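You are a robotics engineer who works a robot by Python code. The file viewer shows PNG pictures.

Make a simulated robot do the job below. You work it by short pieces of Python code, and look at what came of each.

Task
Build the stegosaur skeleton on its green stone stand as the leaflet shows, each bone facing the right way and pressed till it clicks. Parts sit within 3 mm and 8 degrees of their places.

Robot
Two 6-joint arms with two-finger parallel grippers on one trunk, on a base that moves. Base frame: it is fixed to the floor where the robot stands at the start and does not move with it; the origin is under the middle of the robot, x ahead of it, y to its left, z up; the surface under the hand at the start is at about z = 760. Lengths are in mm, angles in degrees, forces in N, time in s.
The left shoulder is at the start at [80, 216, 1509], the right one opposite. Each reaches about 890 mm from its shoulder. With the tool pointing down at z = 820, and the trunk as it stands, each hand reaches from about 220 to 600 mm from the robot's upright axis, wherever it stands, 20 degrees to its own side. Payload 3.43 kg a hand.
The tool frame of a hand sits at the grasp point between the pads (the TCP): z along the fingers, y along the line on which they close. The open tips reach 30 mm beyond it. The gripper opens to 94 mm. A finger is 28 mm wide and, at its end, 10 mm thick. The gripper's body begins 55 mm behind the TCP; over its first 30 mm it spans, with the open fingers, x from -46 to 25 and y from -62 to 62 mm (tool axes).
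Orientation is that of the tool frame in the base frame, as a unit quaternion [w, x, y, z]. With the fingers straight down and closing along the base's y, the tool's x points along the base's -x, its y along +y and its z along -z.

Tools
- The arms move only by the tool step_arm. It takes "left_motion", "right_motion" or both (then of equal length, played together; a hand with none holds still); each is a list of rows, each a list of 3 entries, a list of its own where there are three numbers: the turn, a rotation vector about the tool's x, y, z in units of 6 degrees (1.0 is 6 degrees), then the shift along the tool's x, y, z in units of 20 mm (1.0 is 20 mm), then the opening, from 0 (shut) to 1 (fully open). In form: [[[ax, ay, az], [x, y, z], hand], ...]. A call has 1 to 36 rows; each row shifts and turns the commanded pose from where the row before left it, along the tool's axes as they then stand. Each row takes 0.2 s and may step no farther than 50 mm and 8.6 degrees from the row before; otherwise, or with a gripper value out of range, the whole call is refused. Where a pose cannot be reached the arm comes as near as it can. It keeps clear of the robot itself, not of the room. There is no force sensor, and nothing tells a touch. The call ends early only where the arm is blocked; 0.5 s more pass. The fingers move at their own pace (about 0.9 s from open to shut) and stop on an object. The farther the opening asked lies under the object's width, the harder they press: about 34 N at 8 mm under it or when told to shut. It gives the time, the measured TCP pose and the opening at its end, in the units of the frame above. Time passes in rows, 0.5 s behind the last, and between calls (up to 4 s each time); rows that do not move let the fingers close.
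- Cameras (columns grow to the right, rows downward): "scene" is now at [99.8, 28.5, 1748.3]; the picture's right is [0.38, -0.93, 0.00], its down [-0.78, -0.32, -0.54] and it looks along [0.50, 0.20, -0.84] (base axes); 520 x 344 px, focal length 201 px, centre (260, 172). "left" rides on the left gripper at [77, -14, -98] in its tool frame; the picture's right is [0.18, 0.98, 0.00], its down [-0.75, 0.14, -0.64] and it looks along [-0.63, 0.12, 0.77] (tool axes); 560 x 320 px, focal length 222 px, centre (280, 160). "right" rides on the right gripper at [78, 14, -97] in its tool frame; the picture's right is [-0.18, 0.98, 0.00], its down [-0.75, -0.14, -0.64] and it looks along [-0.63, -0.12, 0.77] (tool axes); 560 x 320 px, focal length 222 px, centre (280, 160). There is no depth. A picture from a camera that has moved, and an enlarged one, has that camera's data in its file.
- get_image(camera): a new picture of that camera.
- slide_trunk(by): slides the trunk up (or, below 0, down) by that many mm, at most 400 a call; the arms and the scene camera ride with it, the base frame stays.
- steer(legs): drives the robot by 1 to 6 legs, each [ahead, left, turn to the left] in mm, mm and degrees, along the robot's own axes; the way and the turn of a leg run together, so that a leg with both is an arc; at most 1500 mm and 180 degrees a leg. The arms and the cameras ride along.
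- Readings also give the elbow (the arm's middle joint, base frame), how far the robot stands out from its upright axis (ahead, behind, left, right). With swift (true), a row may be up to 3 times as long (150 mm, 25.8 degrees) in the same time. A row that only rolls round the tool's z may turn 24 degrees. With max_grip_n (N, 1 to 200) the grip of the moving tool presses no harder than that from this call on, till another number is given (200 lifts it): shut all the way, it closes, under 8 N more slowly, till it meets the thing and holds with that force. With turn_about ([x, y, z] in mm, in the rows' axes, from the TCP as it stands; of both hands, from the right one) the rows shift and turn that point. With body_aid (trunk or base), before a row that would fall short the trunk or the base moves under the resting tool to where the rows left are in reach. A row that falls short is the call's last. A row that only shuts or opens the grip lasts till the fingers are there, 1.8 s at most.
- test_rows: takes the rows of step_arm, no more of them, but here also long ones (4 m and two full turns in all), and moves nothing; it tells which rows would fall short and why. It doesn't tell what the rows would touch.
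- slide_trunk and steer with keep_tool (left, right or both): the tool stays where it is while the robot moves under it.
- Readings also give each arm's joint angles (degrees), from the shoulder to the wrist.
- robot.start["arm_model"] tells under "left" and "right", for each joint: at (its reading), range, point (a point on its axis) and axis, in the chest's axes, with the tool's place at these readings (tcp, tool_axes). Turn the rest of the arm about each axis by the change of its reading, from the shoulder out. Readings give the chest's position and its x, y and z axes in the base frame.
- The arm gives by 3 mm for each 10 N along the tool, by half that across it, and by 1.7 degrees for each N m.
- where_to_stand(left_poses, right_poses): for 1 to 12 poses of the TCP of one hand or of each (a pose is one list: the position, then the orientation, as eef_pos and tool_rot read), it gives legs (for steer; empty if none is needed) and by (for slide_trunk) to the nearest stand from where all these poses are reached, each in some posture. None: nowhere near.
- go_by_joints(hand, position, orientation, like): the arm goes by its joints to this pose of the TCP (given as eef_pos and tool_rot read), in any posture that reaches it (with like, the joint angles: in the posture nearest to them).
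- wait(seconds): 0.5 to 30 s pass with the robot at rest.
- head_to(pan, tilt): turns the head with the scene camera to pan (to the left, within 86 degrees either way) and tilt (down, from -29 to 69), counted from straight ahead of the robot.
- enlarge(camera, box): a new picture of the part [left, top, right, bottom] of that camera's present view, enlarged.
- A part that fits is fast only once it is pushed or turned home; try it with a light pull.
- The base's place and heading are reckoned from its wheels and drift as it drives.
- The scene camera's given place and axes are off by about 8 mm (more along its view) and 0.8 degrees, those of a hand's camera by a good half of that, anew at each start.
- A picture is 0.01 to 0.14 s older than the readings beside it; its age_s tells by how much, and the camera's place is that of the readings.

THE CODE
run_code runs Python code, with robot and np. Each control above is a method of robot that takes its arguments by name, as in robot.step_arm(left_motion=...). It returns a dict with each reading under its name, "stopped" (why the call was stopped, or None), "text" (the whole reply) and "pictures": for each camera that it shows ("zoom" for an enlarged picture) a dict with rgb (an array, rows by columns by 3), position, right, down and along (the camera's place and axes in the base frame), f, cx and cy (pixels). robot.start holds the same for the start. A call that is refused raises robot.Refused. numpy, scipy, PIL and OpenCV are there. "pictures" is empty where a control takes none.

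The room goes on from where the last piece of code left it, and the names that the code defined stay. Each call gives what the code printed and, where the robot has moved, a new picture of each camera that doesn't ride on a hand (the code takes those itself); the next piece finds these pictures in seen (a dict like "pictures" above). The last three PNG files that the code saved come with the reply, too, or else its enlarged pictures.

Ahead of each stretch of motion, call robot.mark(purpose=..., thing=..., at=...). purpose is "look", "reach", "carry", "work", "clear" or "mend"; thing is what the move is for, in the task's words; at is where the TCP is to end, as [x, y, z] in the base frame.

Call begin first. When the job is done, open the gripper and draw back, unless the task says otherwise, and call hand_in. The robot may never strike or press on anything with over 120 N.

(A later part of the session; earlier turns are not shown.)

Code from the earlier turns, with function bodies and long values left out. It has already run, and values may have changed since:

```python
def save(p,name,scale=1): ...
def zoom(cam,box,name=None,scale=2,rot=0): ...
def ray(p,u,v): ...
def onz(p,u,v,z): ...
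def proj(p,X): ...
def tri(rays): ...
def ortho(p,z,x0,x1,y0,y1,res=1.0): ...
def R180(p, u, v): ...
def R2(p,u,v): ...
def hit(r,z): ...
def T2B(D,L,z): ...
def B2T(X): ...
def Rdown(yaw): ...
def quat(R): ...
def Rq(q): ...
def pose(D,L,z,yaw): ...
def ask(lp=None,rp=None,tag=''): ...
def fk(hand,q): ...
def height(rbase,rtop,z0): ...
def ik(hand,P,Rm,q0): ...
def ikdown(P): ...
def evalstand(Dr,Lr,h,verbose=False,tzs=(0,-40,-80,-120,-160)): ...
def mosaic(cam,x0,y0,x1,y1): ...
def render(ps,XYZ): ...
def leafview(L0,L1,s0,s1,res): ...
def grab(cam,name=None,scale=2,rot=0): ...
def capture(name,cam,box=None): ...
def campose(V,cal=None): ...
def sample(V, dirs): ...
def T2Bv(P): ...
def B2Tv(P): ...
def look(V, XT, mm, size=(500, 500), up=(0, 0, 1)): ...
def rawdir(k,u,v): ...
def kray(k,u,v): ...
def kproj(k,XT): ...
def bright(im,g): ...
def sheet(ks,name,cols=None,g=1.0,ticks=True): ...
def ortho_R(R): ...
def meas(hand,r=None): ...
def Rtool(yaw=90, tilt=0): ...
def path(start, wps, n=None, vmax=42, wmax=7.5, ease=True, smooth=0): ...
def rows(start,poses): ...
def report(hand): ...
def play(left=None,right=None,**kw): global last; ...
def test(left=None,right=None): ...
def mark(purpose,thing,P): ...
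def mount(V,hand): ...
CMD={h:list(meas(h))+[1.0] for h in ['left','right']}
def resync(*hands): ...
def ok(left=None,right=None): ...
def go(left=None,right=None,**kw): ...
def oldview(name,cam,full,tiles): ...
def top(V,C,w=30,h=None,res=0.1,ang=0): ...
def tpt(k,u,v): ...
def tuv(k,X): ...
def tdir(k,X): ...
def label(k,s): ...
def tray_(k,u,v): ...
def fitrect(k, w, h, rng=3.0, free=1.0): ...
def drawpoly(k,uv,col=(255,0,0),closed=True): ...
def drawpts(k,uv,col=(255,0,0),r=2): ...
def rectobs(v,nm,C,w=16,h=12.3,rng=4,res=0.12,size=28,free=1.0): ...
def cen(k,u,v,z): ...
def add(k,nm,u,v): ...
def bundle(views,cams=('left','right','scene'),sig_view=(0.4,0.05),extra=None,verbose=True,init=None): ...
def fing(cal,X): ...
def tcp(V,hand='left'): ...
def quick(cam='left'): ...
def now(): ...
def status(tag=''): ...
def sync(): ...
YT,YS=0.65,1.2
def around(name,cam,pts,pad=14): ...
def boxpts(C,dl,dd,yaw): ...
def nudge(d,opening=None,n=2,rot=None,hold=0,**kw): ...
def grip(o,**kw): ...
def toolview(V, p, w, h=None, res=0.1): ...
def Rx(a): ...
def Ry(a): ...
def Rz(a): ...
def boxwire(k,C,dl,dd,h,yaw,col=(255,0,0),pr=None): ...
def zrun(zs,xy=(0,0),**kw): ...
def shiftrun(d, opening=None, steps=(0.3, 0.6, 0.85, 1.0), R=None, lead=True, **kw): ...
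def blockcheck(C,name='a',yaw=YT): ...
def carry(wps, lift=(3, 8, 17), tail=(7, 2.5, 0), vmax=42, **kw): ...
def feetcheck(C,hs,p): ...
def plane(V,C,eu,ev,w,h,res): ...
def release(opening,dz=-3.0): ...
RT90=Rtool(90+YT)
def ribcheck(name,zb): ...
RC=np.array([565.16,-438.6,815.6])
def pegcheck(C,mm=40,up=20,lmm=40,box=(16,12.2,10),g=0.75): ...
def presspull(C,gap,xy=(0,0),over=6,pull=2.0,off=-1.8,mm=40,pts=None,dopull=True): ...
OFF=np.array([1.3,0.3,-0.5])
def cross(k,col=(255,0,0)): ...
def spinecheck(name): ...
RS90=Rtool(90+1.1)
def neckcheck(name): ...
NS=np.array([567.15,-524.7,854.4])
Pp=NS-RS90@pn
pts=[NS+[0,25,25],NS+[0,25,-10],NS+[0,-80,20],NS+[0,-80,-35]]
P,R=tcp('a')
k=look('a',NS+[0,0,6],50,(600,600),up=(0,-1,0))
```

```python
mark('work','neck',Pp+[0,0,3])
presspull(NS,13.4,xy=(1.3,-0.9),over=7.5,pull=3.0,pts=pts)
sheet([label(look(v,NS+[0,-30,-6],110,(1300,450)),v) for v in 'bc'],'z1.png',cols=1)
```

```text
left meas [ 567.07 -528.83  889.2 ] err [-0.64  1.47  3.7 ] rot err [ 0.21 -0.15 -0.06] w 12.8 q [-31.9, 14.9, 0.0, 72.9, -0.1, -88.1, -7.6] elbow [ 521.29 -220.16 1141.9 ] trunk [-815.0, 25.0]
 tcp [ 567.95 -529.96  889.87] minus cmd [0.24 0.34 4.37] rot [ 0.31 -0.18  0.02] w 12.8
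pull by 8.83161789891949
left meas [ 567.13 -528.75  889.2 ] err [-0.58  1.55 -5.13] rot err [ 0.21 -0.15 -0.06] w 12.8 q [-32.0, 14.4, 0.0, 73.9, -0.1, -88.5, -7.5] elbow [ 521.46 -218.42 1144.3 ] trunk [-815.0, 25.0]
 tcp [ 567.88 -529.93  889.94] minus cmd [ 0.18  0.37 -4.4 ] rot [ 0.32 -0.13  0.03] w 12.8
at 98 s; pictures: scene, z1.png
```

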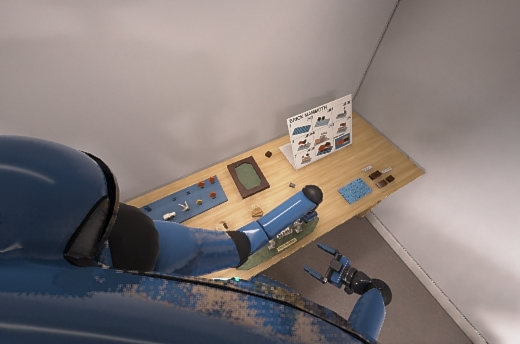

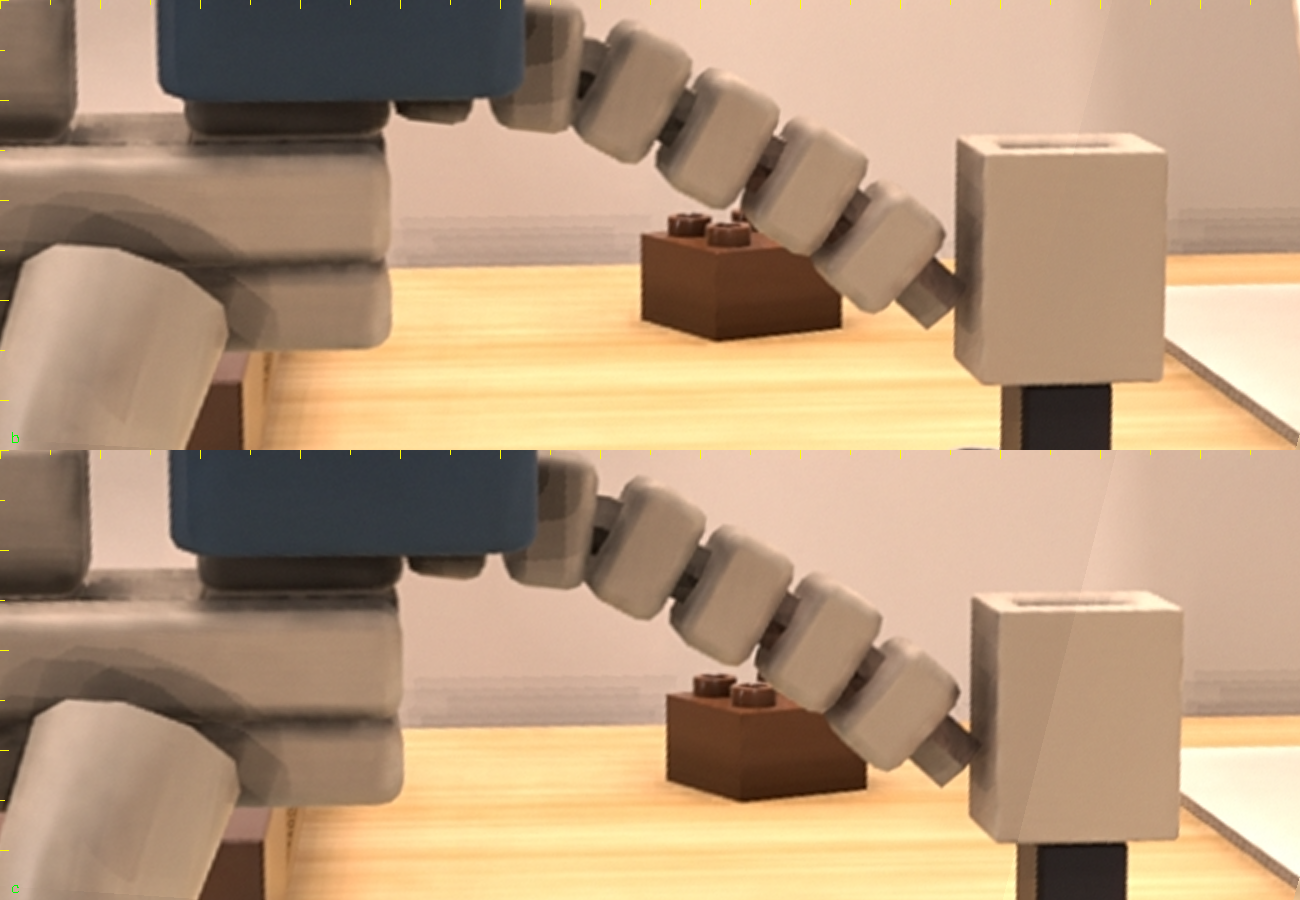

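```python
mark('work','neck',Pp+[0,0,3])
zrun([2.0]); around('d','right',pts,pad=4)
sheet([label(look(v,NS+[0,-30,-6],110,(1300,450)),v) for v in 'cd'],'z1.png',cols=1)
```

```text
left meas [ 566.85 -528.79  889.3 ] err [-0.86  1.51 -7.03] rot err [ 0.21 -0.15 -0.06] w 12.8 q [-32.0, 14.3, 0.0, 74.0, -0.1, -88.5, -7.5] elbow [ 517.55 -217.14 1140.9 ] trunk [-815.0, 25.0]
 tcp [ 567.66 -529.84  889.94] minus cmd [-0.05  0.46 -6.39] rot [ 0.31 -0.13 -0.01] w 12.8
at 98 s; pictures: scene, z1.png
```

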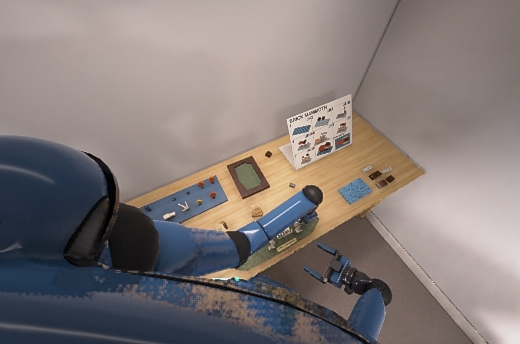

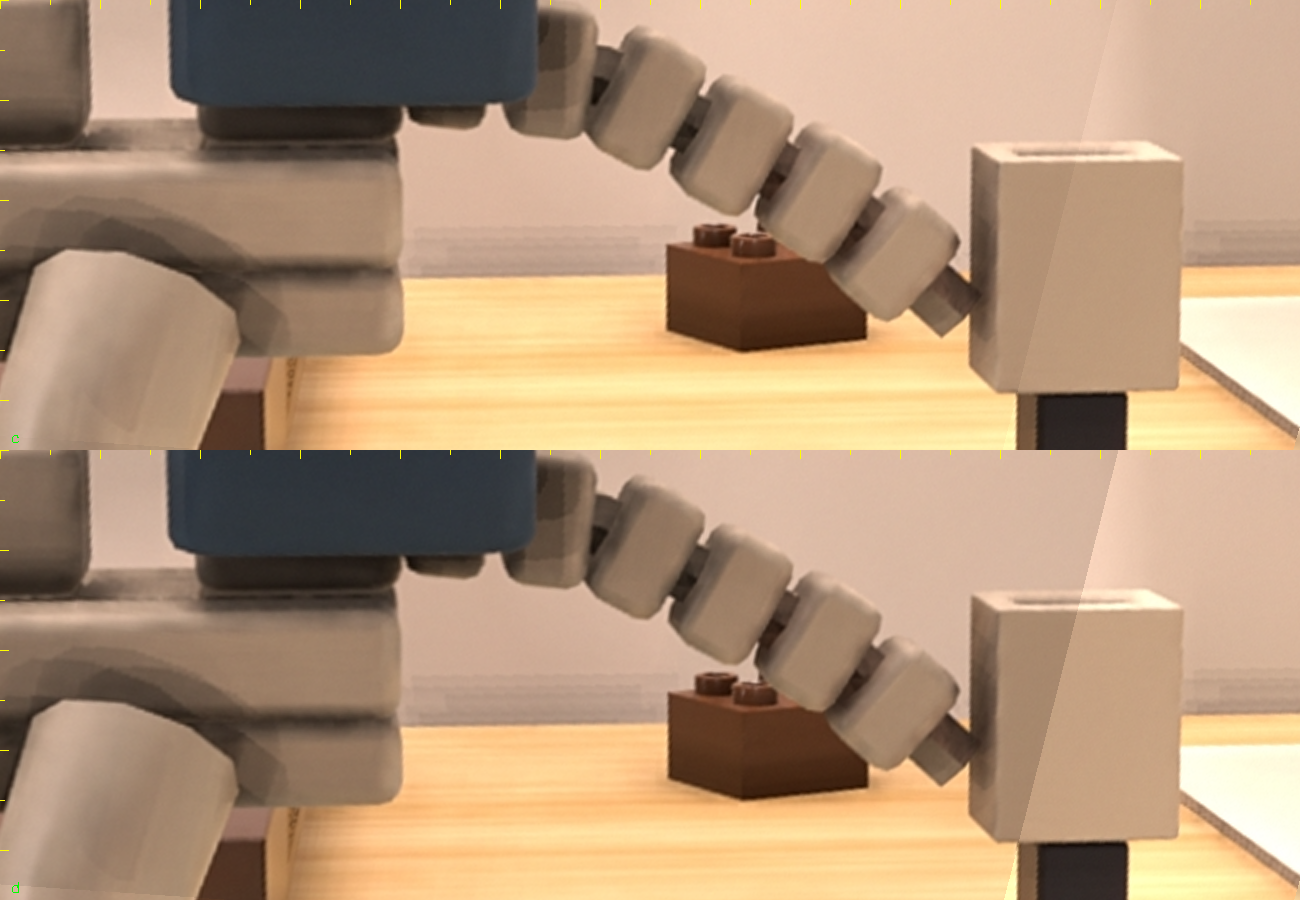

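```python
mark('clear','neck',Pp+[0,0,8])
release(0.82,-4.5)
P,R,o=CMD['left']; GR2=np.array([565.6,-437.6,874])-np.array([1.0,0.6,-2.0])
mark('reach','ribcage',GR2)
pl=[[P+[0,4,4],R,0.82]]; pl+=path(pl[-1],[((565,-455,890),RS90,0.82),(GR2+[0,0,6],RS90,0.8)],vmax=24,smooth=1); pl+=[[GR2+[0,0,2],RS90,0.78],[GR2,RS90,0.76]]
go(left=pl); status()
P,R=now(); capture('a','left',[150,20,400,200]); around('b','right',[RC+[0,50,125],RC+[0,-50,-10]],pad=4)
P,R=tcp('a'); k2=cross(plane('a',P+R@[6,0,0],R@[0,-1,0],R@[0,0,1],90,90,0.13))
sheet([k2,look('b',RC+[0,0,55],150,(692,692))],'z1.png')
```

```text
left meas [ 566.63 -528.75  889.  ] err [-1.08  1.55 -2.83] rot err [ 0.31 -0.1  -0.06] w 76.7 q [-32.1, 14.5, 0.0, 73.3, -0.1, -88.0, -7.5] elbow [ 520.11 -219.41 1142.3 ] trunk [-815.0, 25.0]
 tcp [ 566.9  -529.31  888.3 ] minus cmd [-0.8   0.99 -3.54] rot [ 0.27 -0.13 -0.08] w 76.7
left meas [ 564.67 -437.24  873.1 ] err [ 0.07  0.96 -2.9 ] rot err [ 0.    0.   -0.06] w 72.0 q [-30.1, -0.3, 0.0, 89.2, 0.0, -88.9, -9.5] elbow [ 507.99 -127.34 1121.6 ] trunk [-815.0, 25.0]
 tcp [ 564.47 -438.81  872.5 ] minus cmd [-0.13 -0.61 -3.5 ] rot [-0.11 -0.08 -0.2 ] w 72.0
at 102 s; pictures: scene, z1.png
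```

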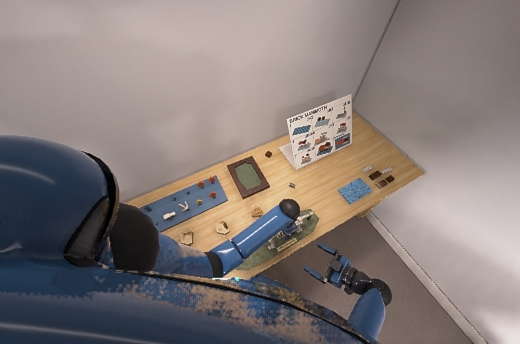

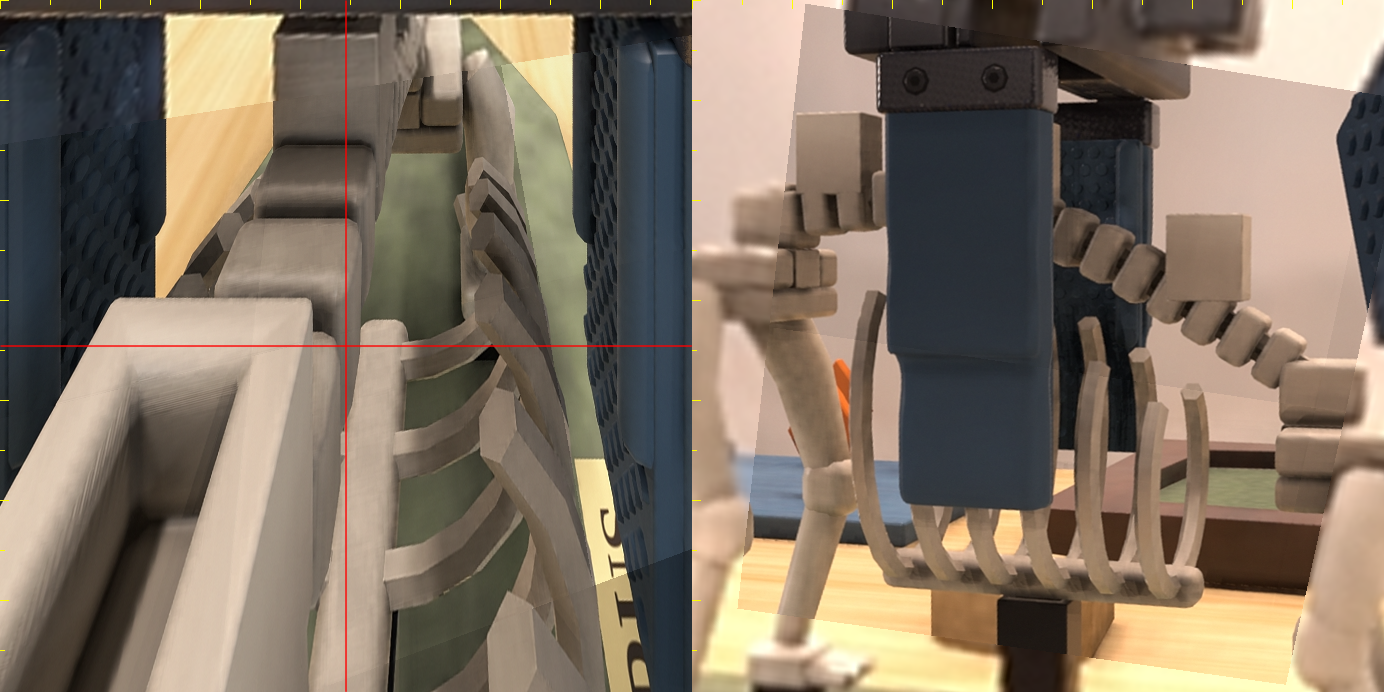

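```python
mark('work','ribcage',GR2)
P,R,o=CMD['left']; go(left=[[P+[0.9,0.3,0],R,0.7],[P+[0.9,0.3,0],R,0.0]],max_grip_n=25); status()
pts=[RC+[0,20,18],RC+[0,-20,-10],RC+[0,20,-10],RC+[0,-20,18]]
around('b','right',pts,pad=4)
zrun([2,4.0]); around('c','right',pts,pad=4)
sheet([label(look(v,RC+[0,0,3],50,(700,500)),v) for v in 'bc'],'z1.png',g=0.75)
```

```text
left meas [ 565.72 -438.02  872.9 ] err [ 0.22 -0.12 -3.1 ] rot err [ 0.    0.   -0.06] w 60.2 q [-30.0, -0.4, 0.0, 89.3, 0.0, -88.9, -9.6] elbow [ 507.99 -127.34 1121.6 ] trunk [-815.0, 25.0]
 tcp [ 564.56 -437.07  873.51] minus cmd [-0.94  0.83 -2.49] rot [ 0.09  0.01 -0.14] w 60.2
left meas [ 564.53 -436.76  877.7 ] err [-0.97  1.14 -2.3 ] rot err [ 0.    0.   -0.06] w 60.1 q [-30.1, -0.6, 0.0, 90.3, -0.1, -89.8, -9.6] elbow [ 506.52 -124.63 1123.5 ] trunk [-815.0, 25.0]
 tcp [ 565.61 -437.02  877.74] minus cmd [ 0.11  0.88 -2.26] rot [-0.02  0.03 -0.2 ] w 60.1
at 104 s; pictures: scene, z1.png
```

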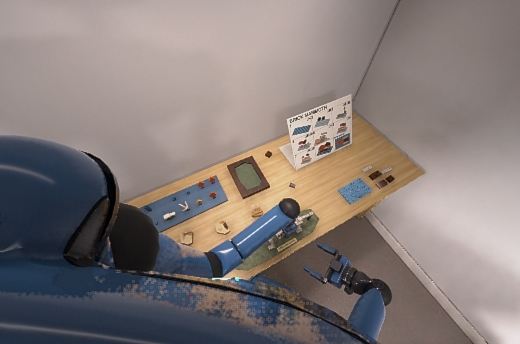

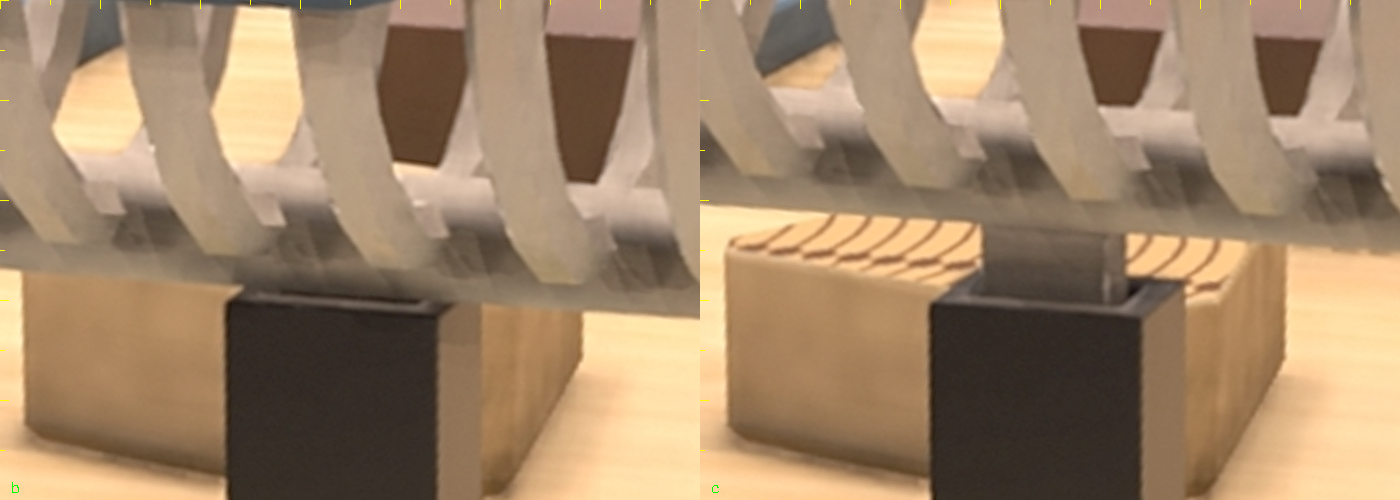

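```python
mark('mend','ribcage',GR2+[0,0,10])
zrun([3,6.5])
ks=pegcheck(RC,50,lmm=60); P,R=tcp('a'); print(P); sheet(ks,'z1.png',g=0.7)
```

```text
left meas [ 565.53 -437.26  883.1 ] err [ 0.03  0.64 -3.4 ] rot err [ 0.    0.   -0.06] w 60.1 q [-29.9, -0.7, 0.0, 91.6, 0.0, -90.9, -9.7] elbow [ 505.08 -121.7  1120.9 ] trunk [-815.0, 25.0]
 tcp [ 564.68 -436.97  884.07] minus cmd [-0.82  0.93 -2.43] rot [-0.03 -0.02 -0.26] w 60.1
[ 564.68 -436.97  884.07]
at 105 s; pictures: scene, z1.png
```

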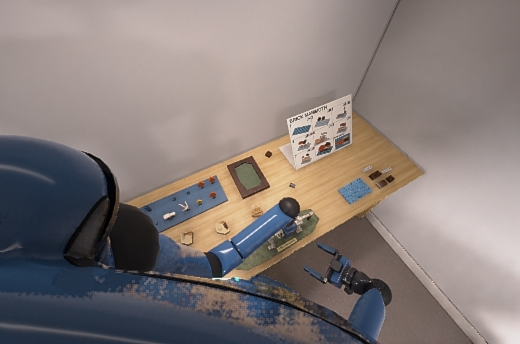

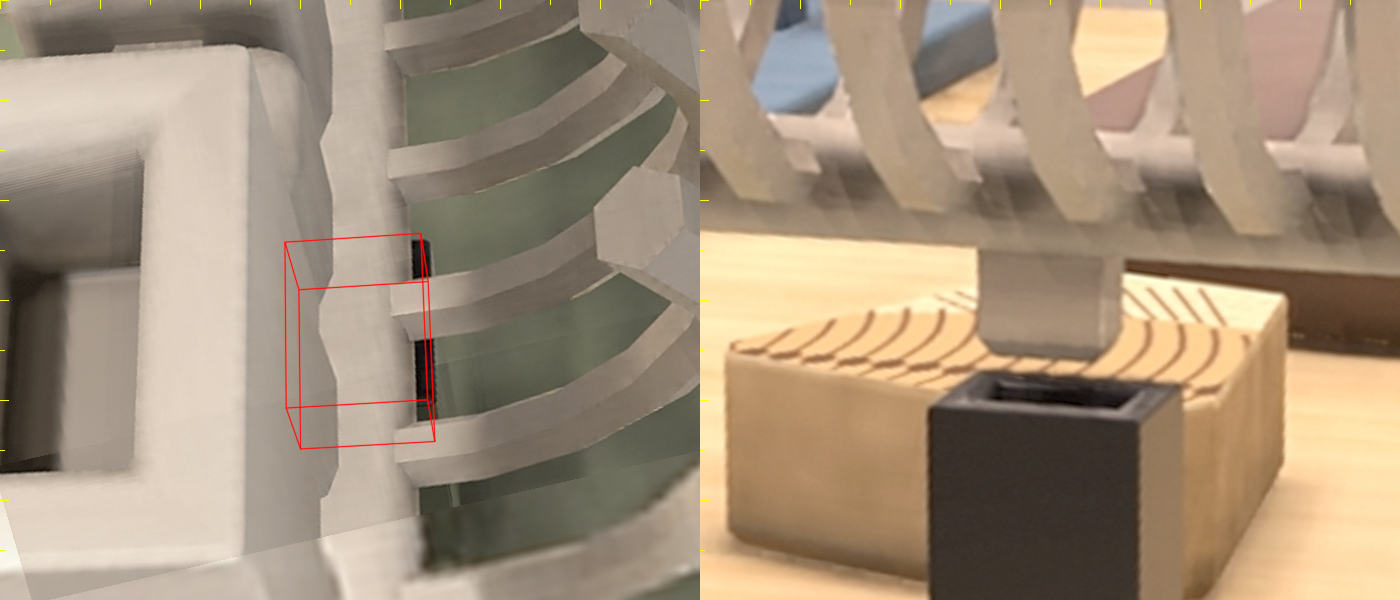

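```python
mark('work','ribcage',GR2)
sheet(presspull(RC,11.0,xy=(0,-0.3),over=6.5,pull=2.6,off=-2.3,mm=50),'z1.png',g=0.75)
```

```text
left meas [ 565.1  -437.68  873.  ] err [-0.4   0.52  4.  ] rot err [ 0.    0.   -0.06] w 60.1 q [-29.9, -0.2, 0.0, 88.9, 0.0, -88.8, -9.7] elbow [ 507.91 -129.64 1124.7 ] trunk [-815.0, 25.0]
 tcp [ 565.49 -437.    873.18] minus cmd [-0.01  1.2   4.18] rot [-0.12  0.01 -0.14] w 60.1
pull by 8.992099548410579
left meas [ 565.16 -437.6   873.  ] err [-0.34  0.6  -4.99] rot err [ 0.    0.   -0.17] w 60.1 q [-30.1, -0.6, 0.0, 89.7, 0.0, -89.0, -9.5] elbow [ 507.32 -124.73 1120.3 ] trunk [-815.0, 25.0]
 tcp [ 565.54 -436.98  873.17] minus cmd [ 0.04  1.22 -4.82] rot [-0.12  0.05 -0.16] w 60.1
at 107 s; pictures: scene, z1.png
```

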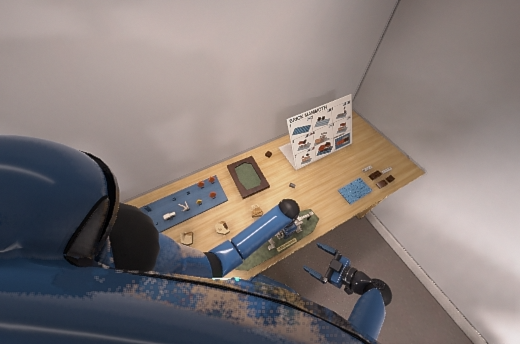

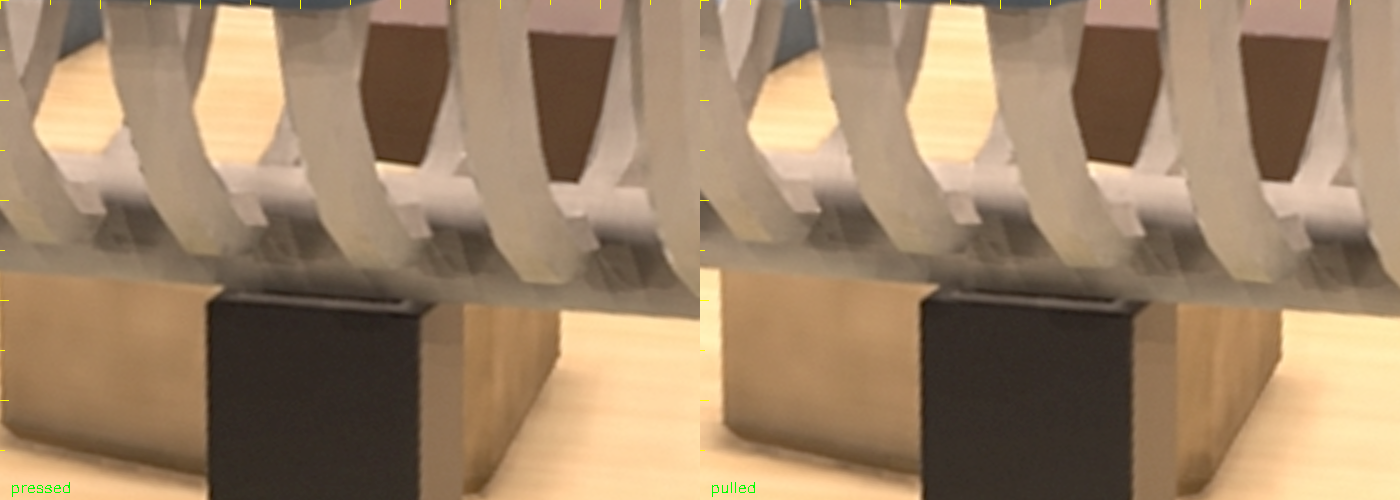

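```python
GT=np.array([973.2,140,852.0])
P,R,o=CMD['left']
tst=path([P+[0,0,90],R,0.8],[((740,-305,968),RT90,0.5),((880,-100,930),RT90,0.38),((960,100,895),RT90,0.38),(GT-OFF,RT90,0.38)])
print(ok([[P+[0,0,45],R,0.8],[P+[0,0,90],R,0.8]]+tst))
mark('clear','ribcage',GR2+[0,0,90])
release(0.8,-2.6)
P,R,o=CMD['left']
mark('reach','tail',GT)
carry([(P+[20,6,96],R,0.75),((740,-305,965),RT90,0.45),((880,-100,925),RT90,0.38),((962,105,900),RT90,0.38),(GT-OFF+[0,0,24],RT90,0.38)],lift=(7,24,50,76),tail=(6,0),max_grip_n=200)
capture('L9','left',[215,0,350,200]); around('b','right',[GT+[0,25,10],GT+[0,-25,-60]],pad=4)
k=top('L9',(973,160,817.4),100,30,0.08); drawpoly(k,tuv(k,boxpts((973.2,136.5,817.4),17,14,YT)))
k2=top('L9',(973,160,836.4),100,30,0.08); drawpoly(k2,tuv(k2,boxpts((972.7,184,836.4),16,12.2,YT)))
sheet([k,k2],'z1.png',cols=1)
kk=look('b',GT+[0,0,-20],80,(700,600)); boxwire(kk,(973.2,136.5,829.4),17,14,12,YT); sheet([kk],'z2.png')
```

```text
True
left meas [ 565.22 -438.02  873.  ] err [-0.28  0.18 -2.39] rot err [-0.1  -0.05 -0.17] w 75.4 q [-30.0, -0.5, 0.0, 89.4, 0.0, -88.8, -9.6] elbow [ 507.55 -126.77 1121.4 ] trunk [-815.0, 25.0]
 tcp [ 565.63 -437.36  873.16] minus cmd [ 0.13  0.84 -2.24] rot [-0.18  0.02 -0.16] w 75.4
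25 rows
left meas [974.23 140.45 875.4 ] err [ 2.33  0.75 -1.1 ] rot err [ 0.11 -0.46  0.13] w 36.1 q [75.6, 33.3, 0.0, 41.2, 0.0, -74.0, -115.4] elbow [ 708.28    8.83 1202.3 ] trunk [-815.0, 25.0]
 tcp [973.75 139.27 876.13] minus cmd [ 1.85 -0.43 -0.37] rot [ 0.13 -0.31  0.12] w 36.1
at 114 s; pictures: scene, z1.png, z2.png
```

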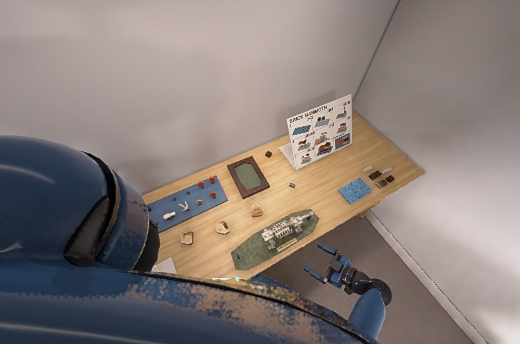

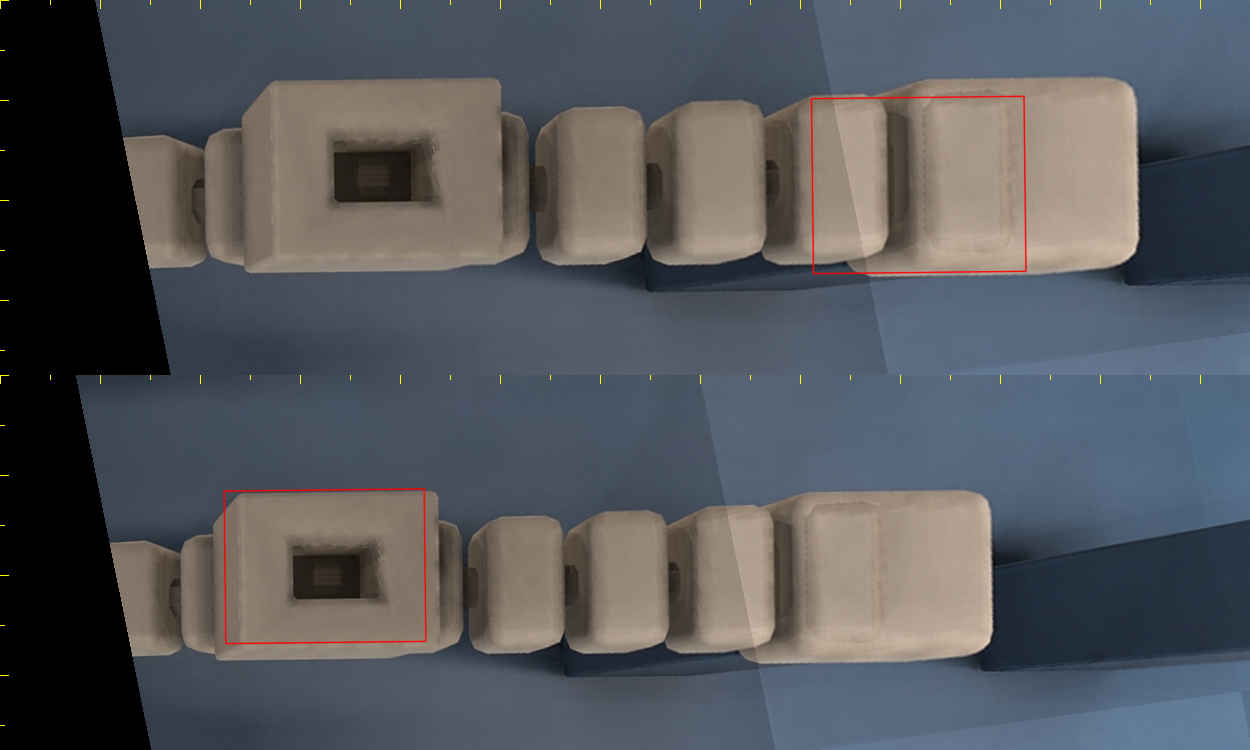

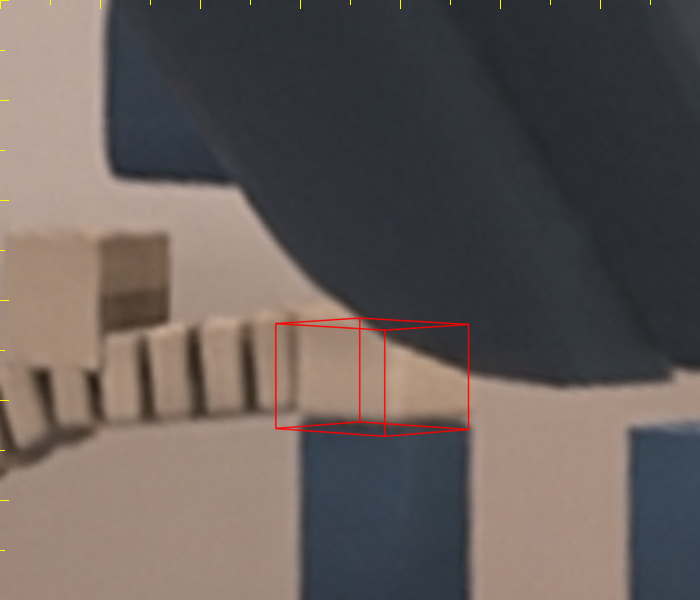

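```python
mark('reach','tail',GT)
shiftrun((-0.9,-0.3,-24.0),opening=0.25,steps=(0.35,0.72,0.92,1.0))
def tailcheck(name):
    capture(name,'left',[235,0,325,160]); around('b','right',[GT+[0,25,10],GT+[0,-25,-60]],pad=4)
    return [cross(toolview(name,(-5,0,21.5),36,50,0.1)),cross(toolview(name,(43.5,0,14.5),36,50,0.1)),look('b',GT+[0,0,-25],70,(600,500))]
sheet(tailcheck('a'),'z1.png')
```

```text
left meas [971.82 139.38 852.2 ] err [ 0.82 -0.02 -0.3 ] rot err [ 0.21 -0.15  0.03] w 27.6 q [75.6, 36.9, 0.0, 30.0, -0.1, -66.5, -115.4] elbow [ 719.84   15.21 1214.5 ] trunk [-815.0, 25.0]
 tcp [972.33 139.89 852.13] minus cmd [ 1.33  0.49 -0.37] rot [ 0.18 -0.19  0.13] w 27.6
at 115 s; pictures: scene, z1.png
```

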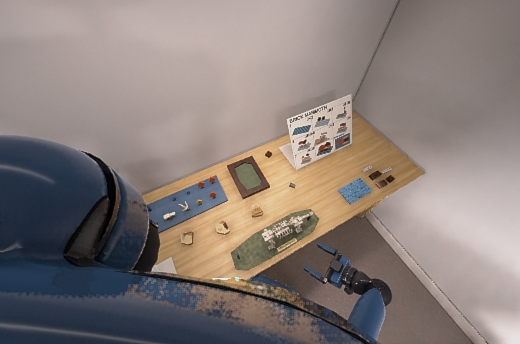

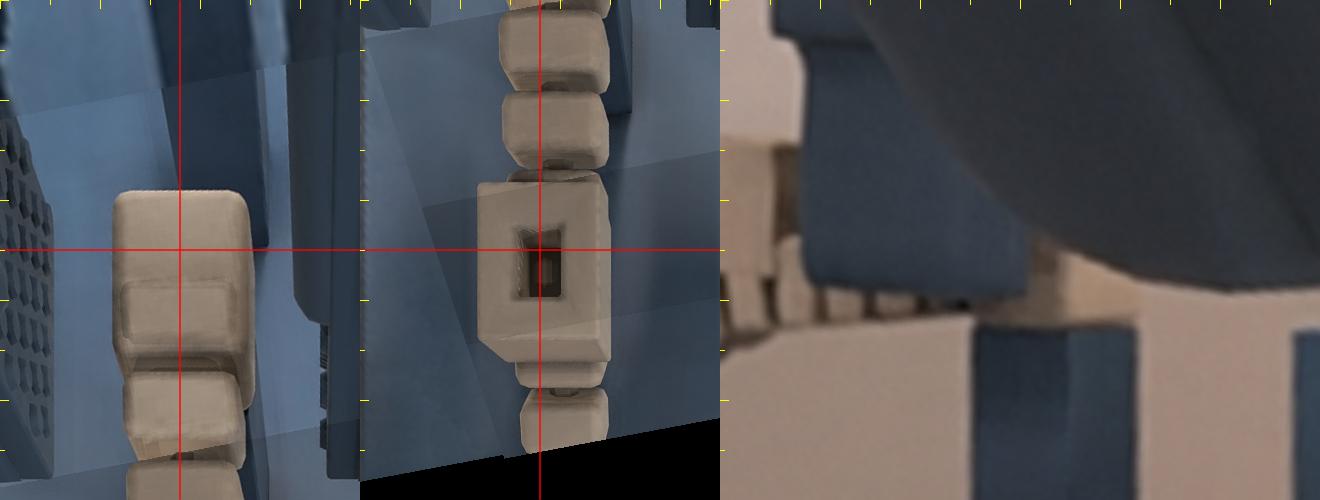

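```python
grip(0.0); status()
ks=tailcheck('g0')
pt=np.array([-3.0,0,33.8]); TS=np.array([563.9,-348.2,890]); Pp=TS-RS90@pt; OFFS=np.array([0.6,0.9,-3.0])
mark('carry','tail',Pp); R=CMD['left'][1]
carry([((965,132,915),R,0),((890,-90,940),R,0),((760,-290,958),RS90,0),((650,-343,960),RS90,0),(Pp-OFFS+[10,0,32],RS90,0),(Pp-OFFS+[0,0,13],RS90,0)],vmax=42)
P,R=now(); print(P+R@pt-TS)
capture('a','left',[215,0,335,200]); around('b','right',[TS+[0,-30,25],TS+[0,-30,-10],TS+[0,150,10],TS+[0,150,-45]],pad=4)
k=look('a',TS+[0,0,6],50,(600,600),up=(0,-1,0)); P,R=tcp('a'); boxwire(k,TS+[0.26,-13,0],42,32,0.01,YS); boxwire(k,P+R@(pt-[0,0,12]),17,14,12,YS,(0,255,255))
sheet([k,look('b',TS+[0,0,7],50,(800,600))],'z1.png')
sheet([look('b',TS+[0,65,-8],150,(1000,500)),cross(toolview('g0',(44.6,0,14.5),25,50,0.1)),cross(toolview('a',(44.6,0,14.5),25,50,0.1))],'z2.png')
```

```text
left meas [971.53 140.84 853.5 ] err [0.53 1.44 1.  ] rot err [ 0.21 -0.15  0.03] w 12.9 q [75.6, 36.8, 0.0, 30.2, 0.0, -66.8, -115.4] elbow [ 722.27   15.64 1217.8 ] trunk [-815.0, 25.0]
 tcp [972.61 140.98 853.13] minus cmd [1.61 1.58 0.63] rot [ 0.25 -0.15  0.02] w 12.9
25 rows
left meas [ 562.86 -344.71  937.9 ] err [-0.39  1.39 -1.9 ] rot err [ 0.   -0.26  0.3 ] w 12.9 q [-26.8, -14.9, 0.0, 115.1, -0.2, -100.1, -12.5] elbow [ 486.83  -36.92 1123.3 ] trunk [-815.0, 25.0]
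 tcp [ 563.79 -346.17  938.76] minus cmd [ 0.54 -0.07 -1.04] rot [ 0.02 -0.22  0.22] w 12.9
[ 0.09 -0.96 14.96]
at 121 s; pictures: scene, z1.png, z2.png
```

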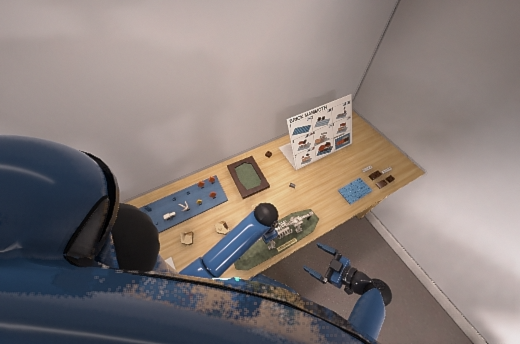

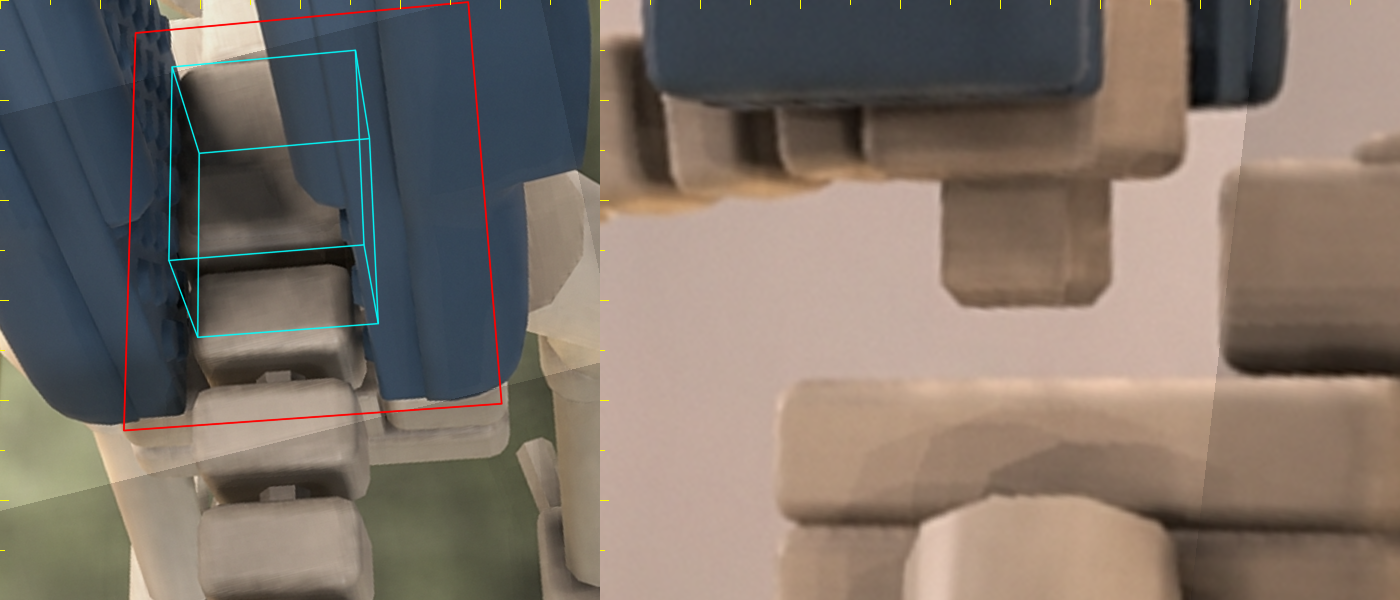

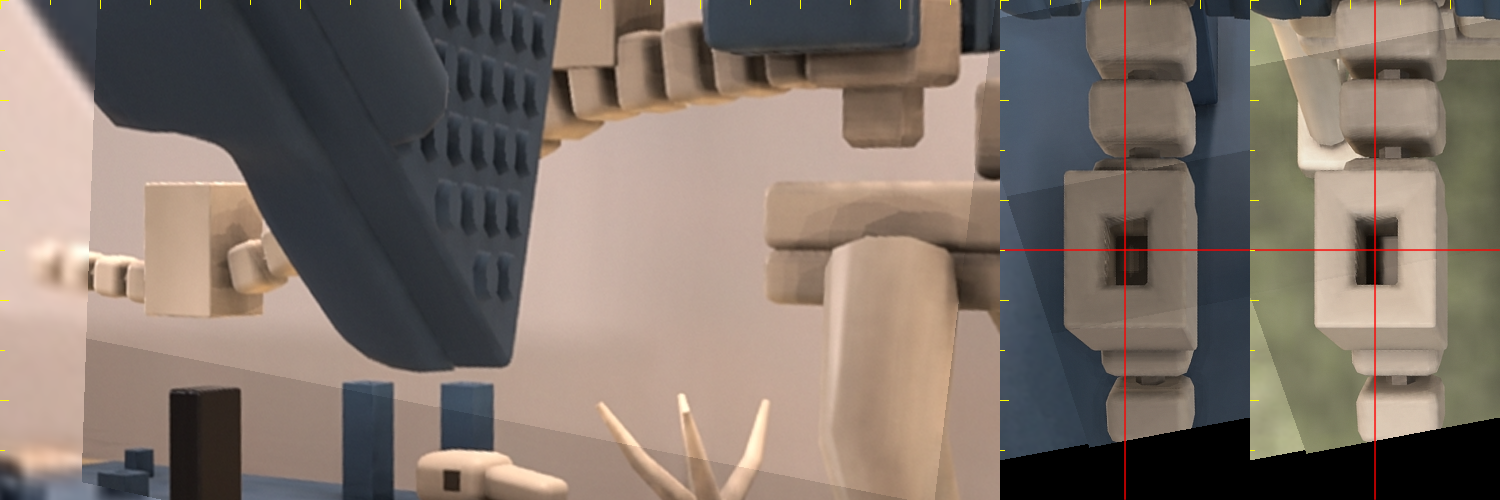

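```python
mark('work','tail',Pp)
pts=[TS+[0,-30,25],TS+[0,-30,-10],TS+[0,150,10],TS+[0,150,-45]]
presspull(TS,12.6,xy=(-0.3,0.4),over=7.5,pull=2.6,off=-1.8,pts=pts)
sheet([label(look(v,C,mm,(700,400)),v) for v in 'bc' for C,mm in ((TS+[0,130,-30],44),(TS+[0,-5,4],44))],'z1.png',cols=2)
```

```text
left meas [ 563.36 -345.21  927.7 ] err [0.42 0.49 8.  ] rot err [ 0.06 -0.36  0.3 ] w 12.9 q [-26.6, -14.8, 0.0, 112.6, -0.2, -97.9, -12.7] elbow [ 486.58  -35.74 1125.2 ] trunk [-815.0, 25.0]
 tcp [ 562.79 -344.34  925.55] minus cmd [-0.15  1.36  5.85] rot [ 0.1  -0.2   0.13] w 12.9
pull by 11.327165505468429
left meas [ 563.3  -345.29  927.7 ] err [ 0.36  0.41 -3.33] rot err [ 0.16 -0.31  0.04] w 12.9 q [-26.9, -15.2, 0.0, 113.2, -0.3, -98.2, -12.4] elbow [ 485.7   -36.09 1123.7 ] trunk [-815.0, 25.0]
 tcp [ 562.67 -344.5   925.64] minus cmd [-0.28  1.2  -5.38] rot [ 0.18 -0.2   0.1 ] w 12.9
at 123 s; pictures: scene, z1.png
```

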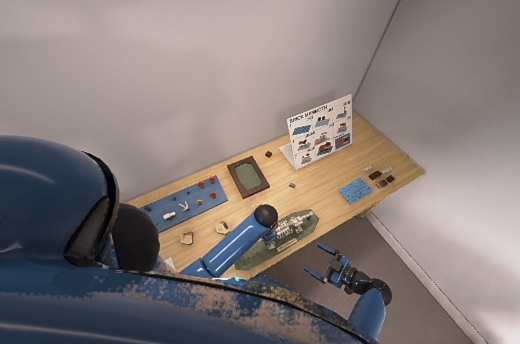

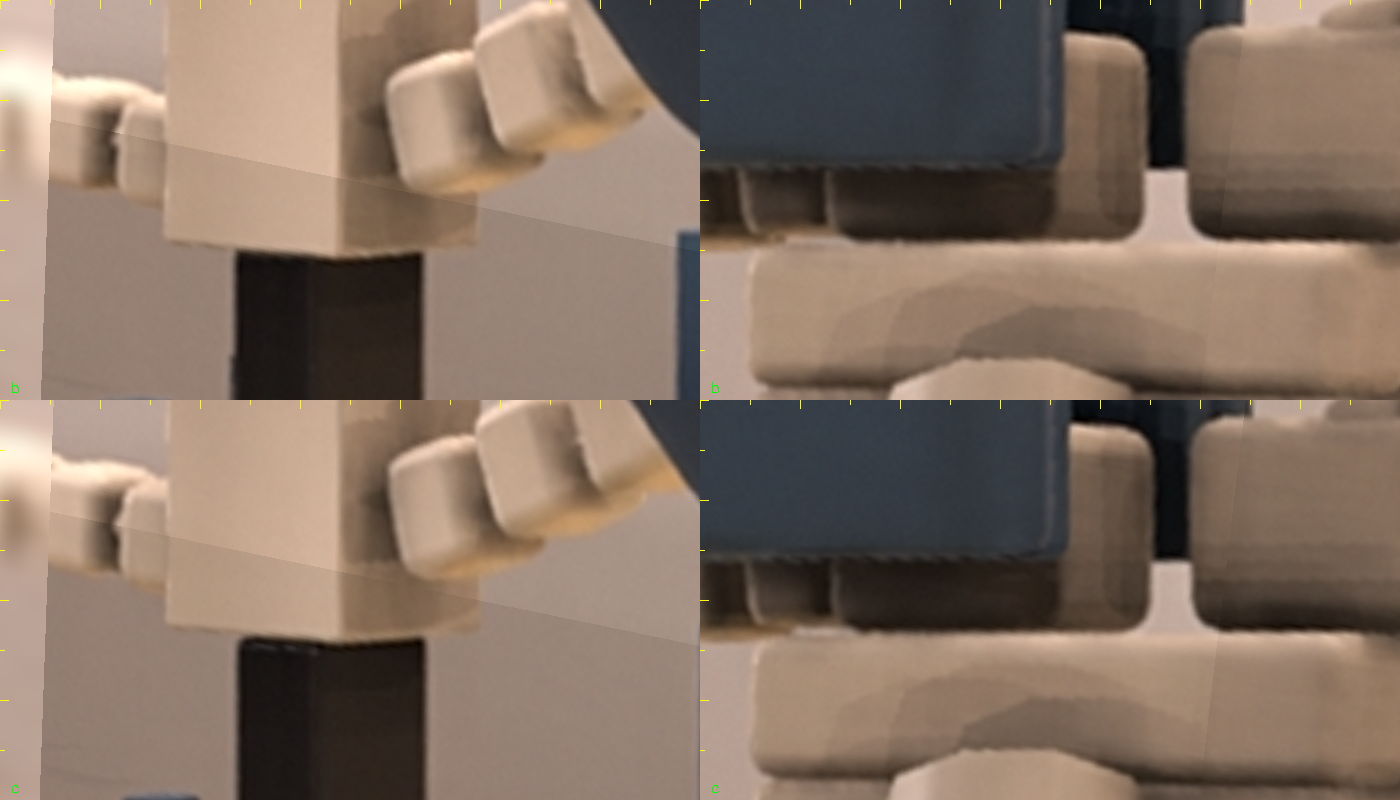

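```python
def grid(k,step=10):
    im=k.get('ov',k['rgb']).copy(); k['ov']=im; return k
def rowD(L,front=True): return (888.95 if front else 975.5)-(L+76)*np.tan(np.radians(YT))
sheet([label(plane(v,(rowD(-35)-6.1,-35,800),Rz(YT)@[0,-1,0],(0,0,-1),160,64,0.12),v) for v in ['L1','L2']],'z1.png',cols=1)
sheet([label(plane('R3',(rowD(-35),-35,800),Rz(YT)@[0,-1,0],(0,0,-1),160,64,0.12),'R3'),label(top('L3',(888.5,-35,803),160,64,0.12,YT),'L3')],'z2.png',cols=1)
sheet([label(plane('R3',(rowD(-195),-195,800),Rz(YT)@[0,-1,0],(0,0,-1),160,64,0.12),'R3'),label(plane('R3',(rowD(-215,False),-215,800),Rz(YT)@[0,-1,0],(0,0,-1),160,64,0.12),'R3 back')],'z3.png',cols=1)
```

```text
at 123 s; pictures: z1.png, z2.png, z3.png
```

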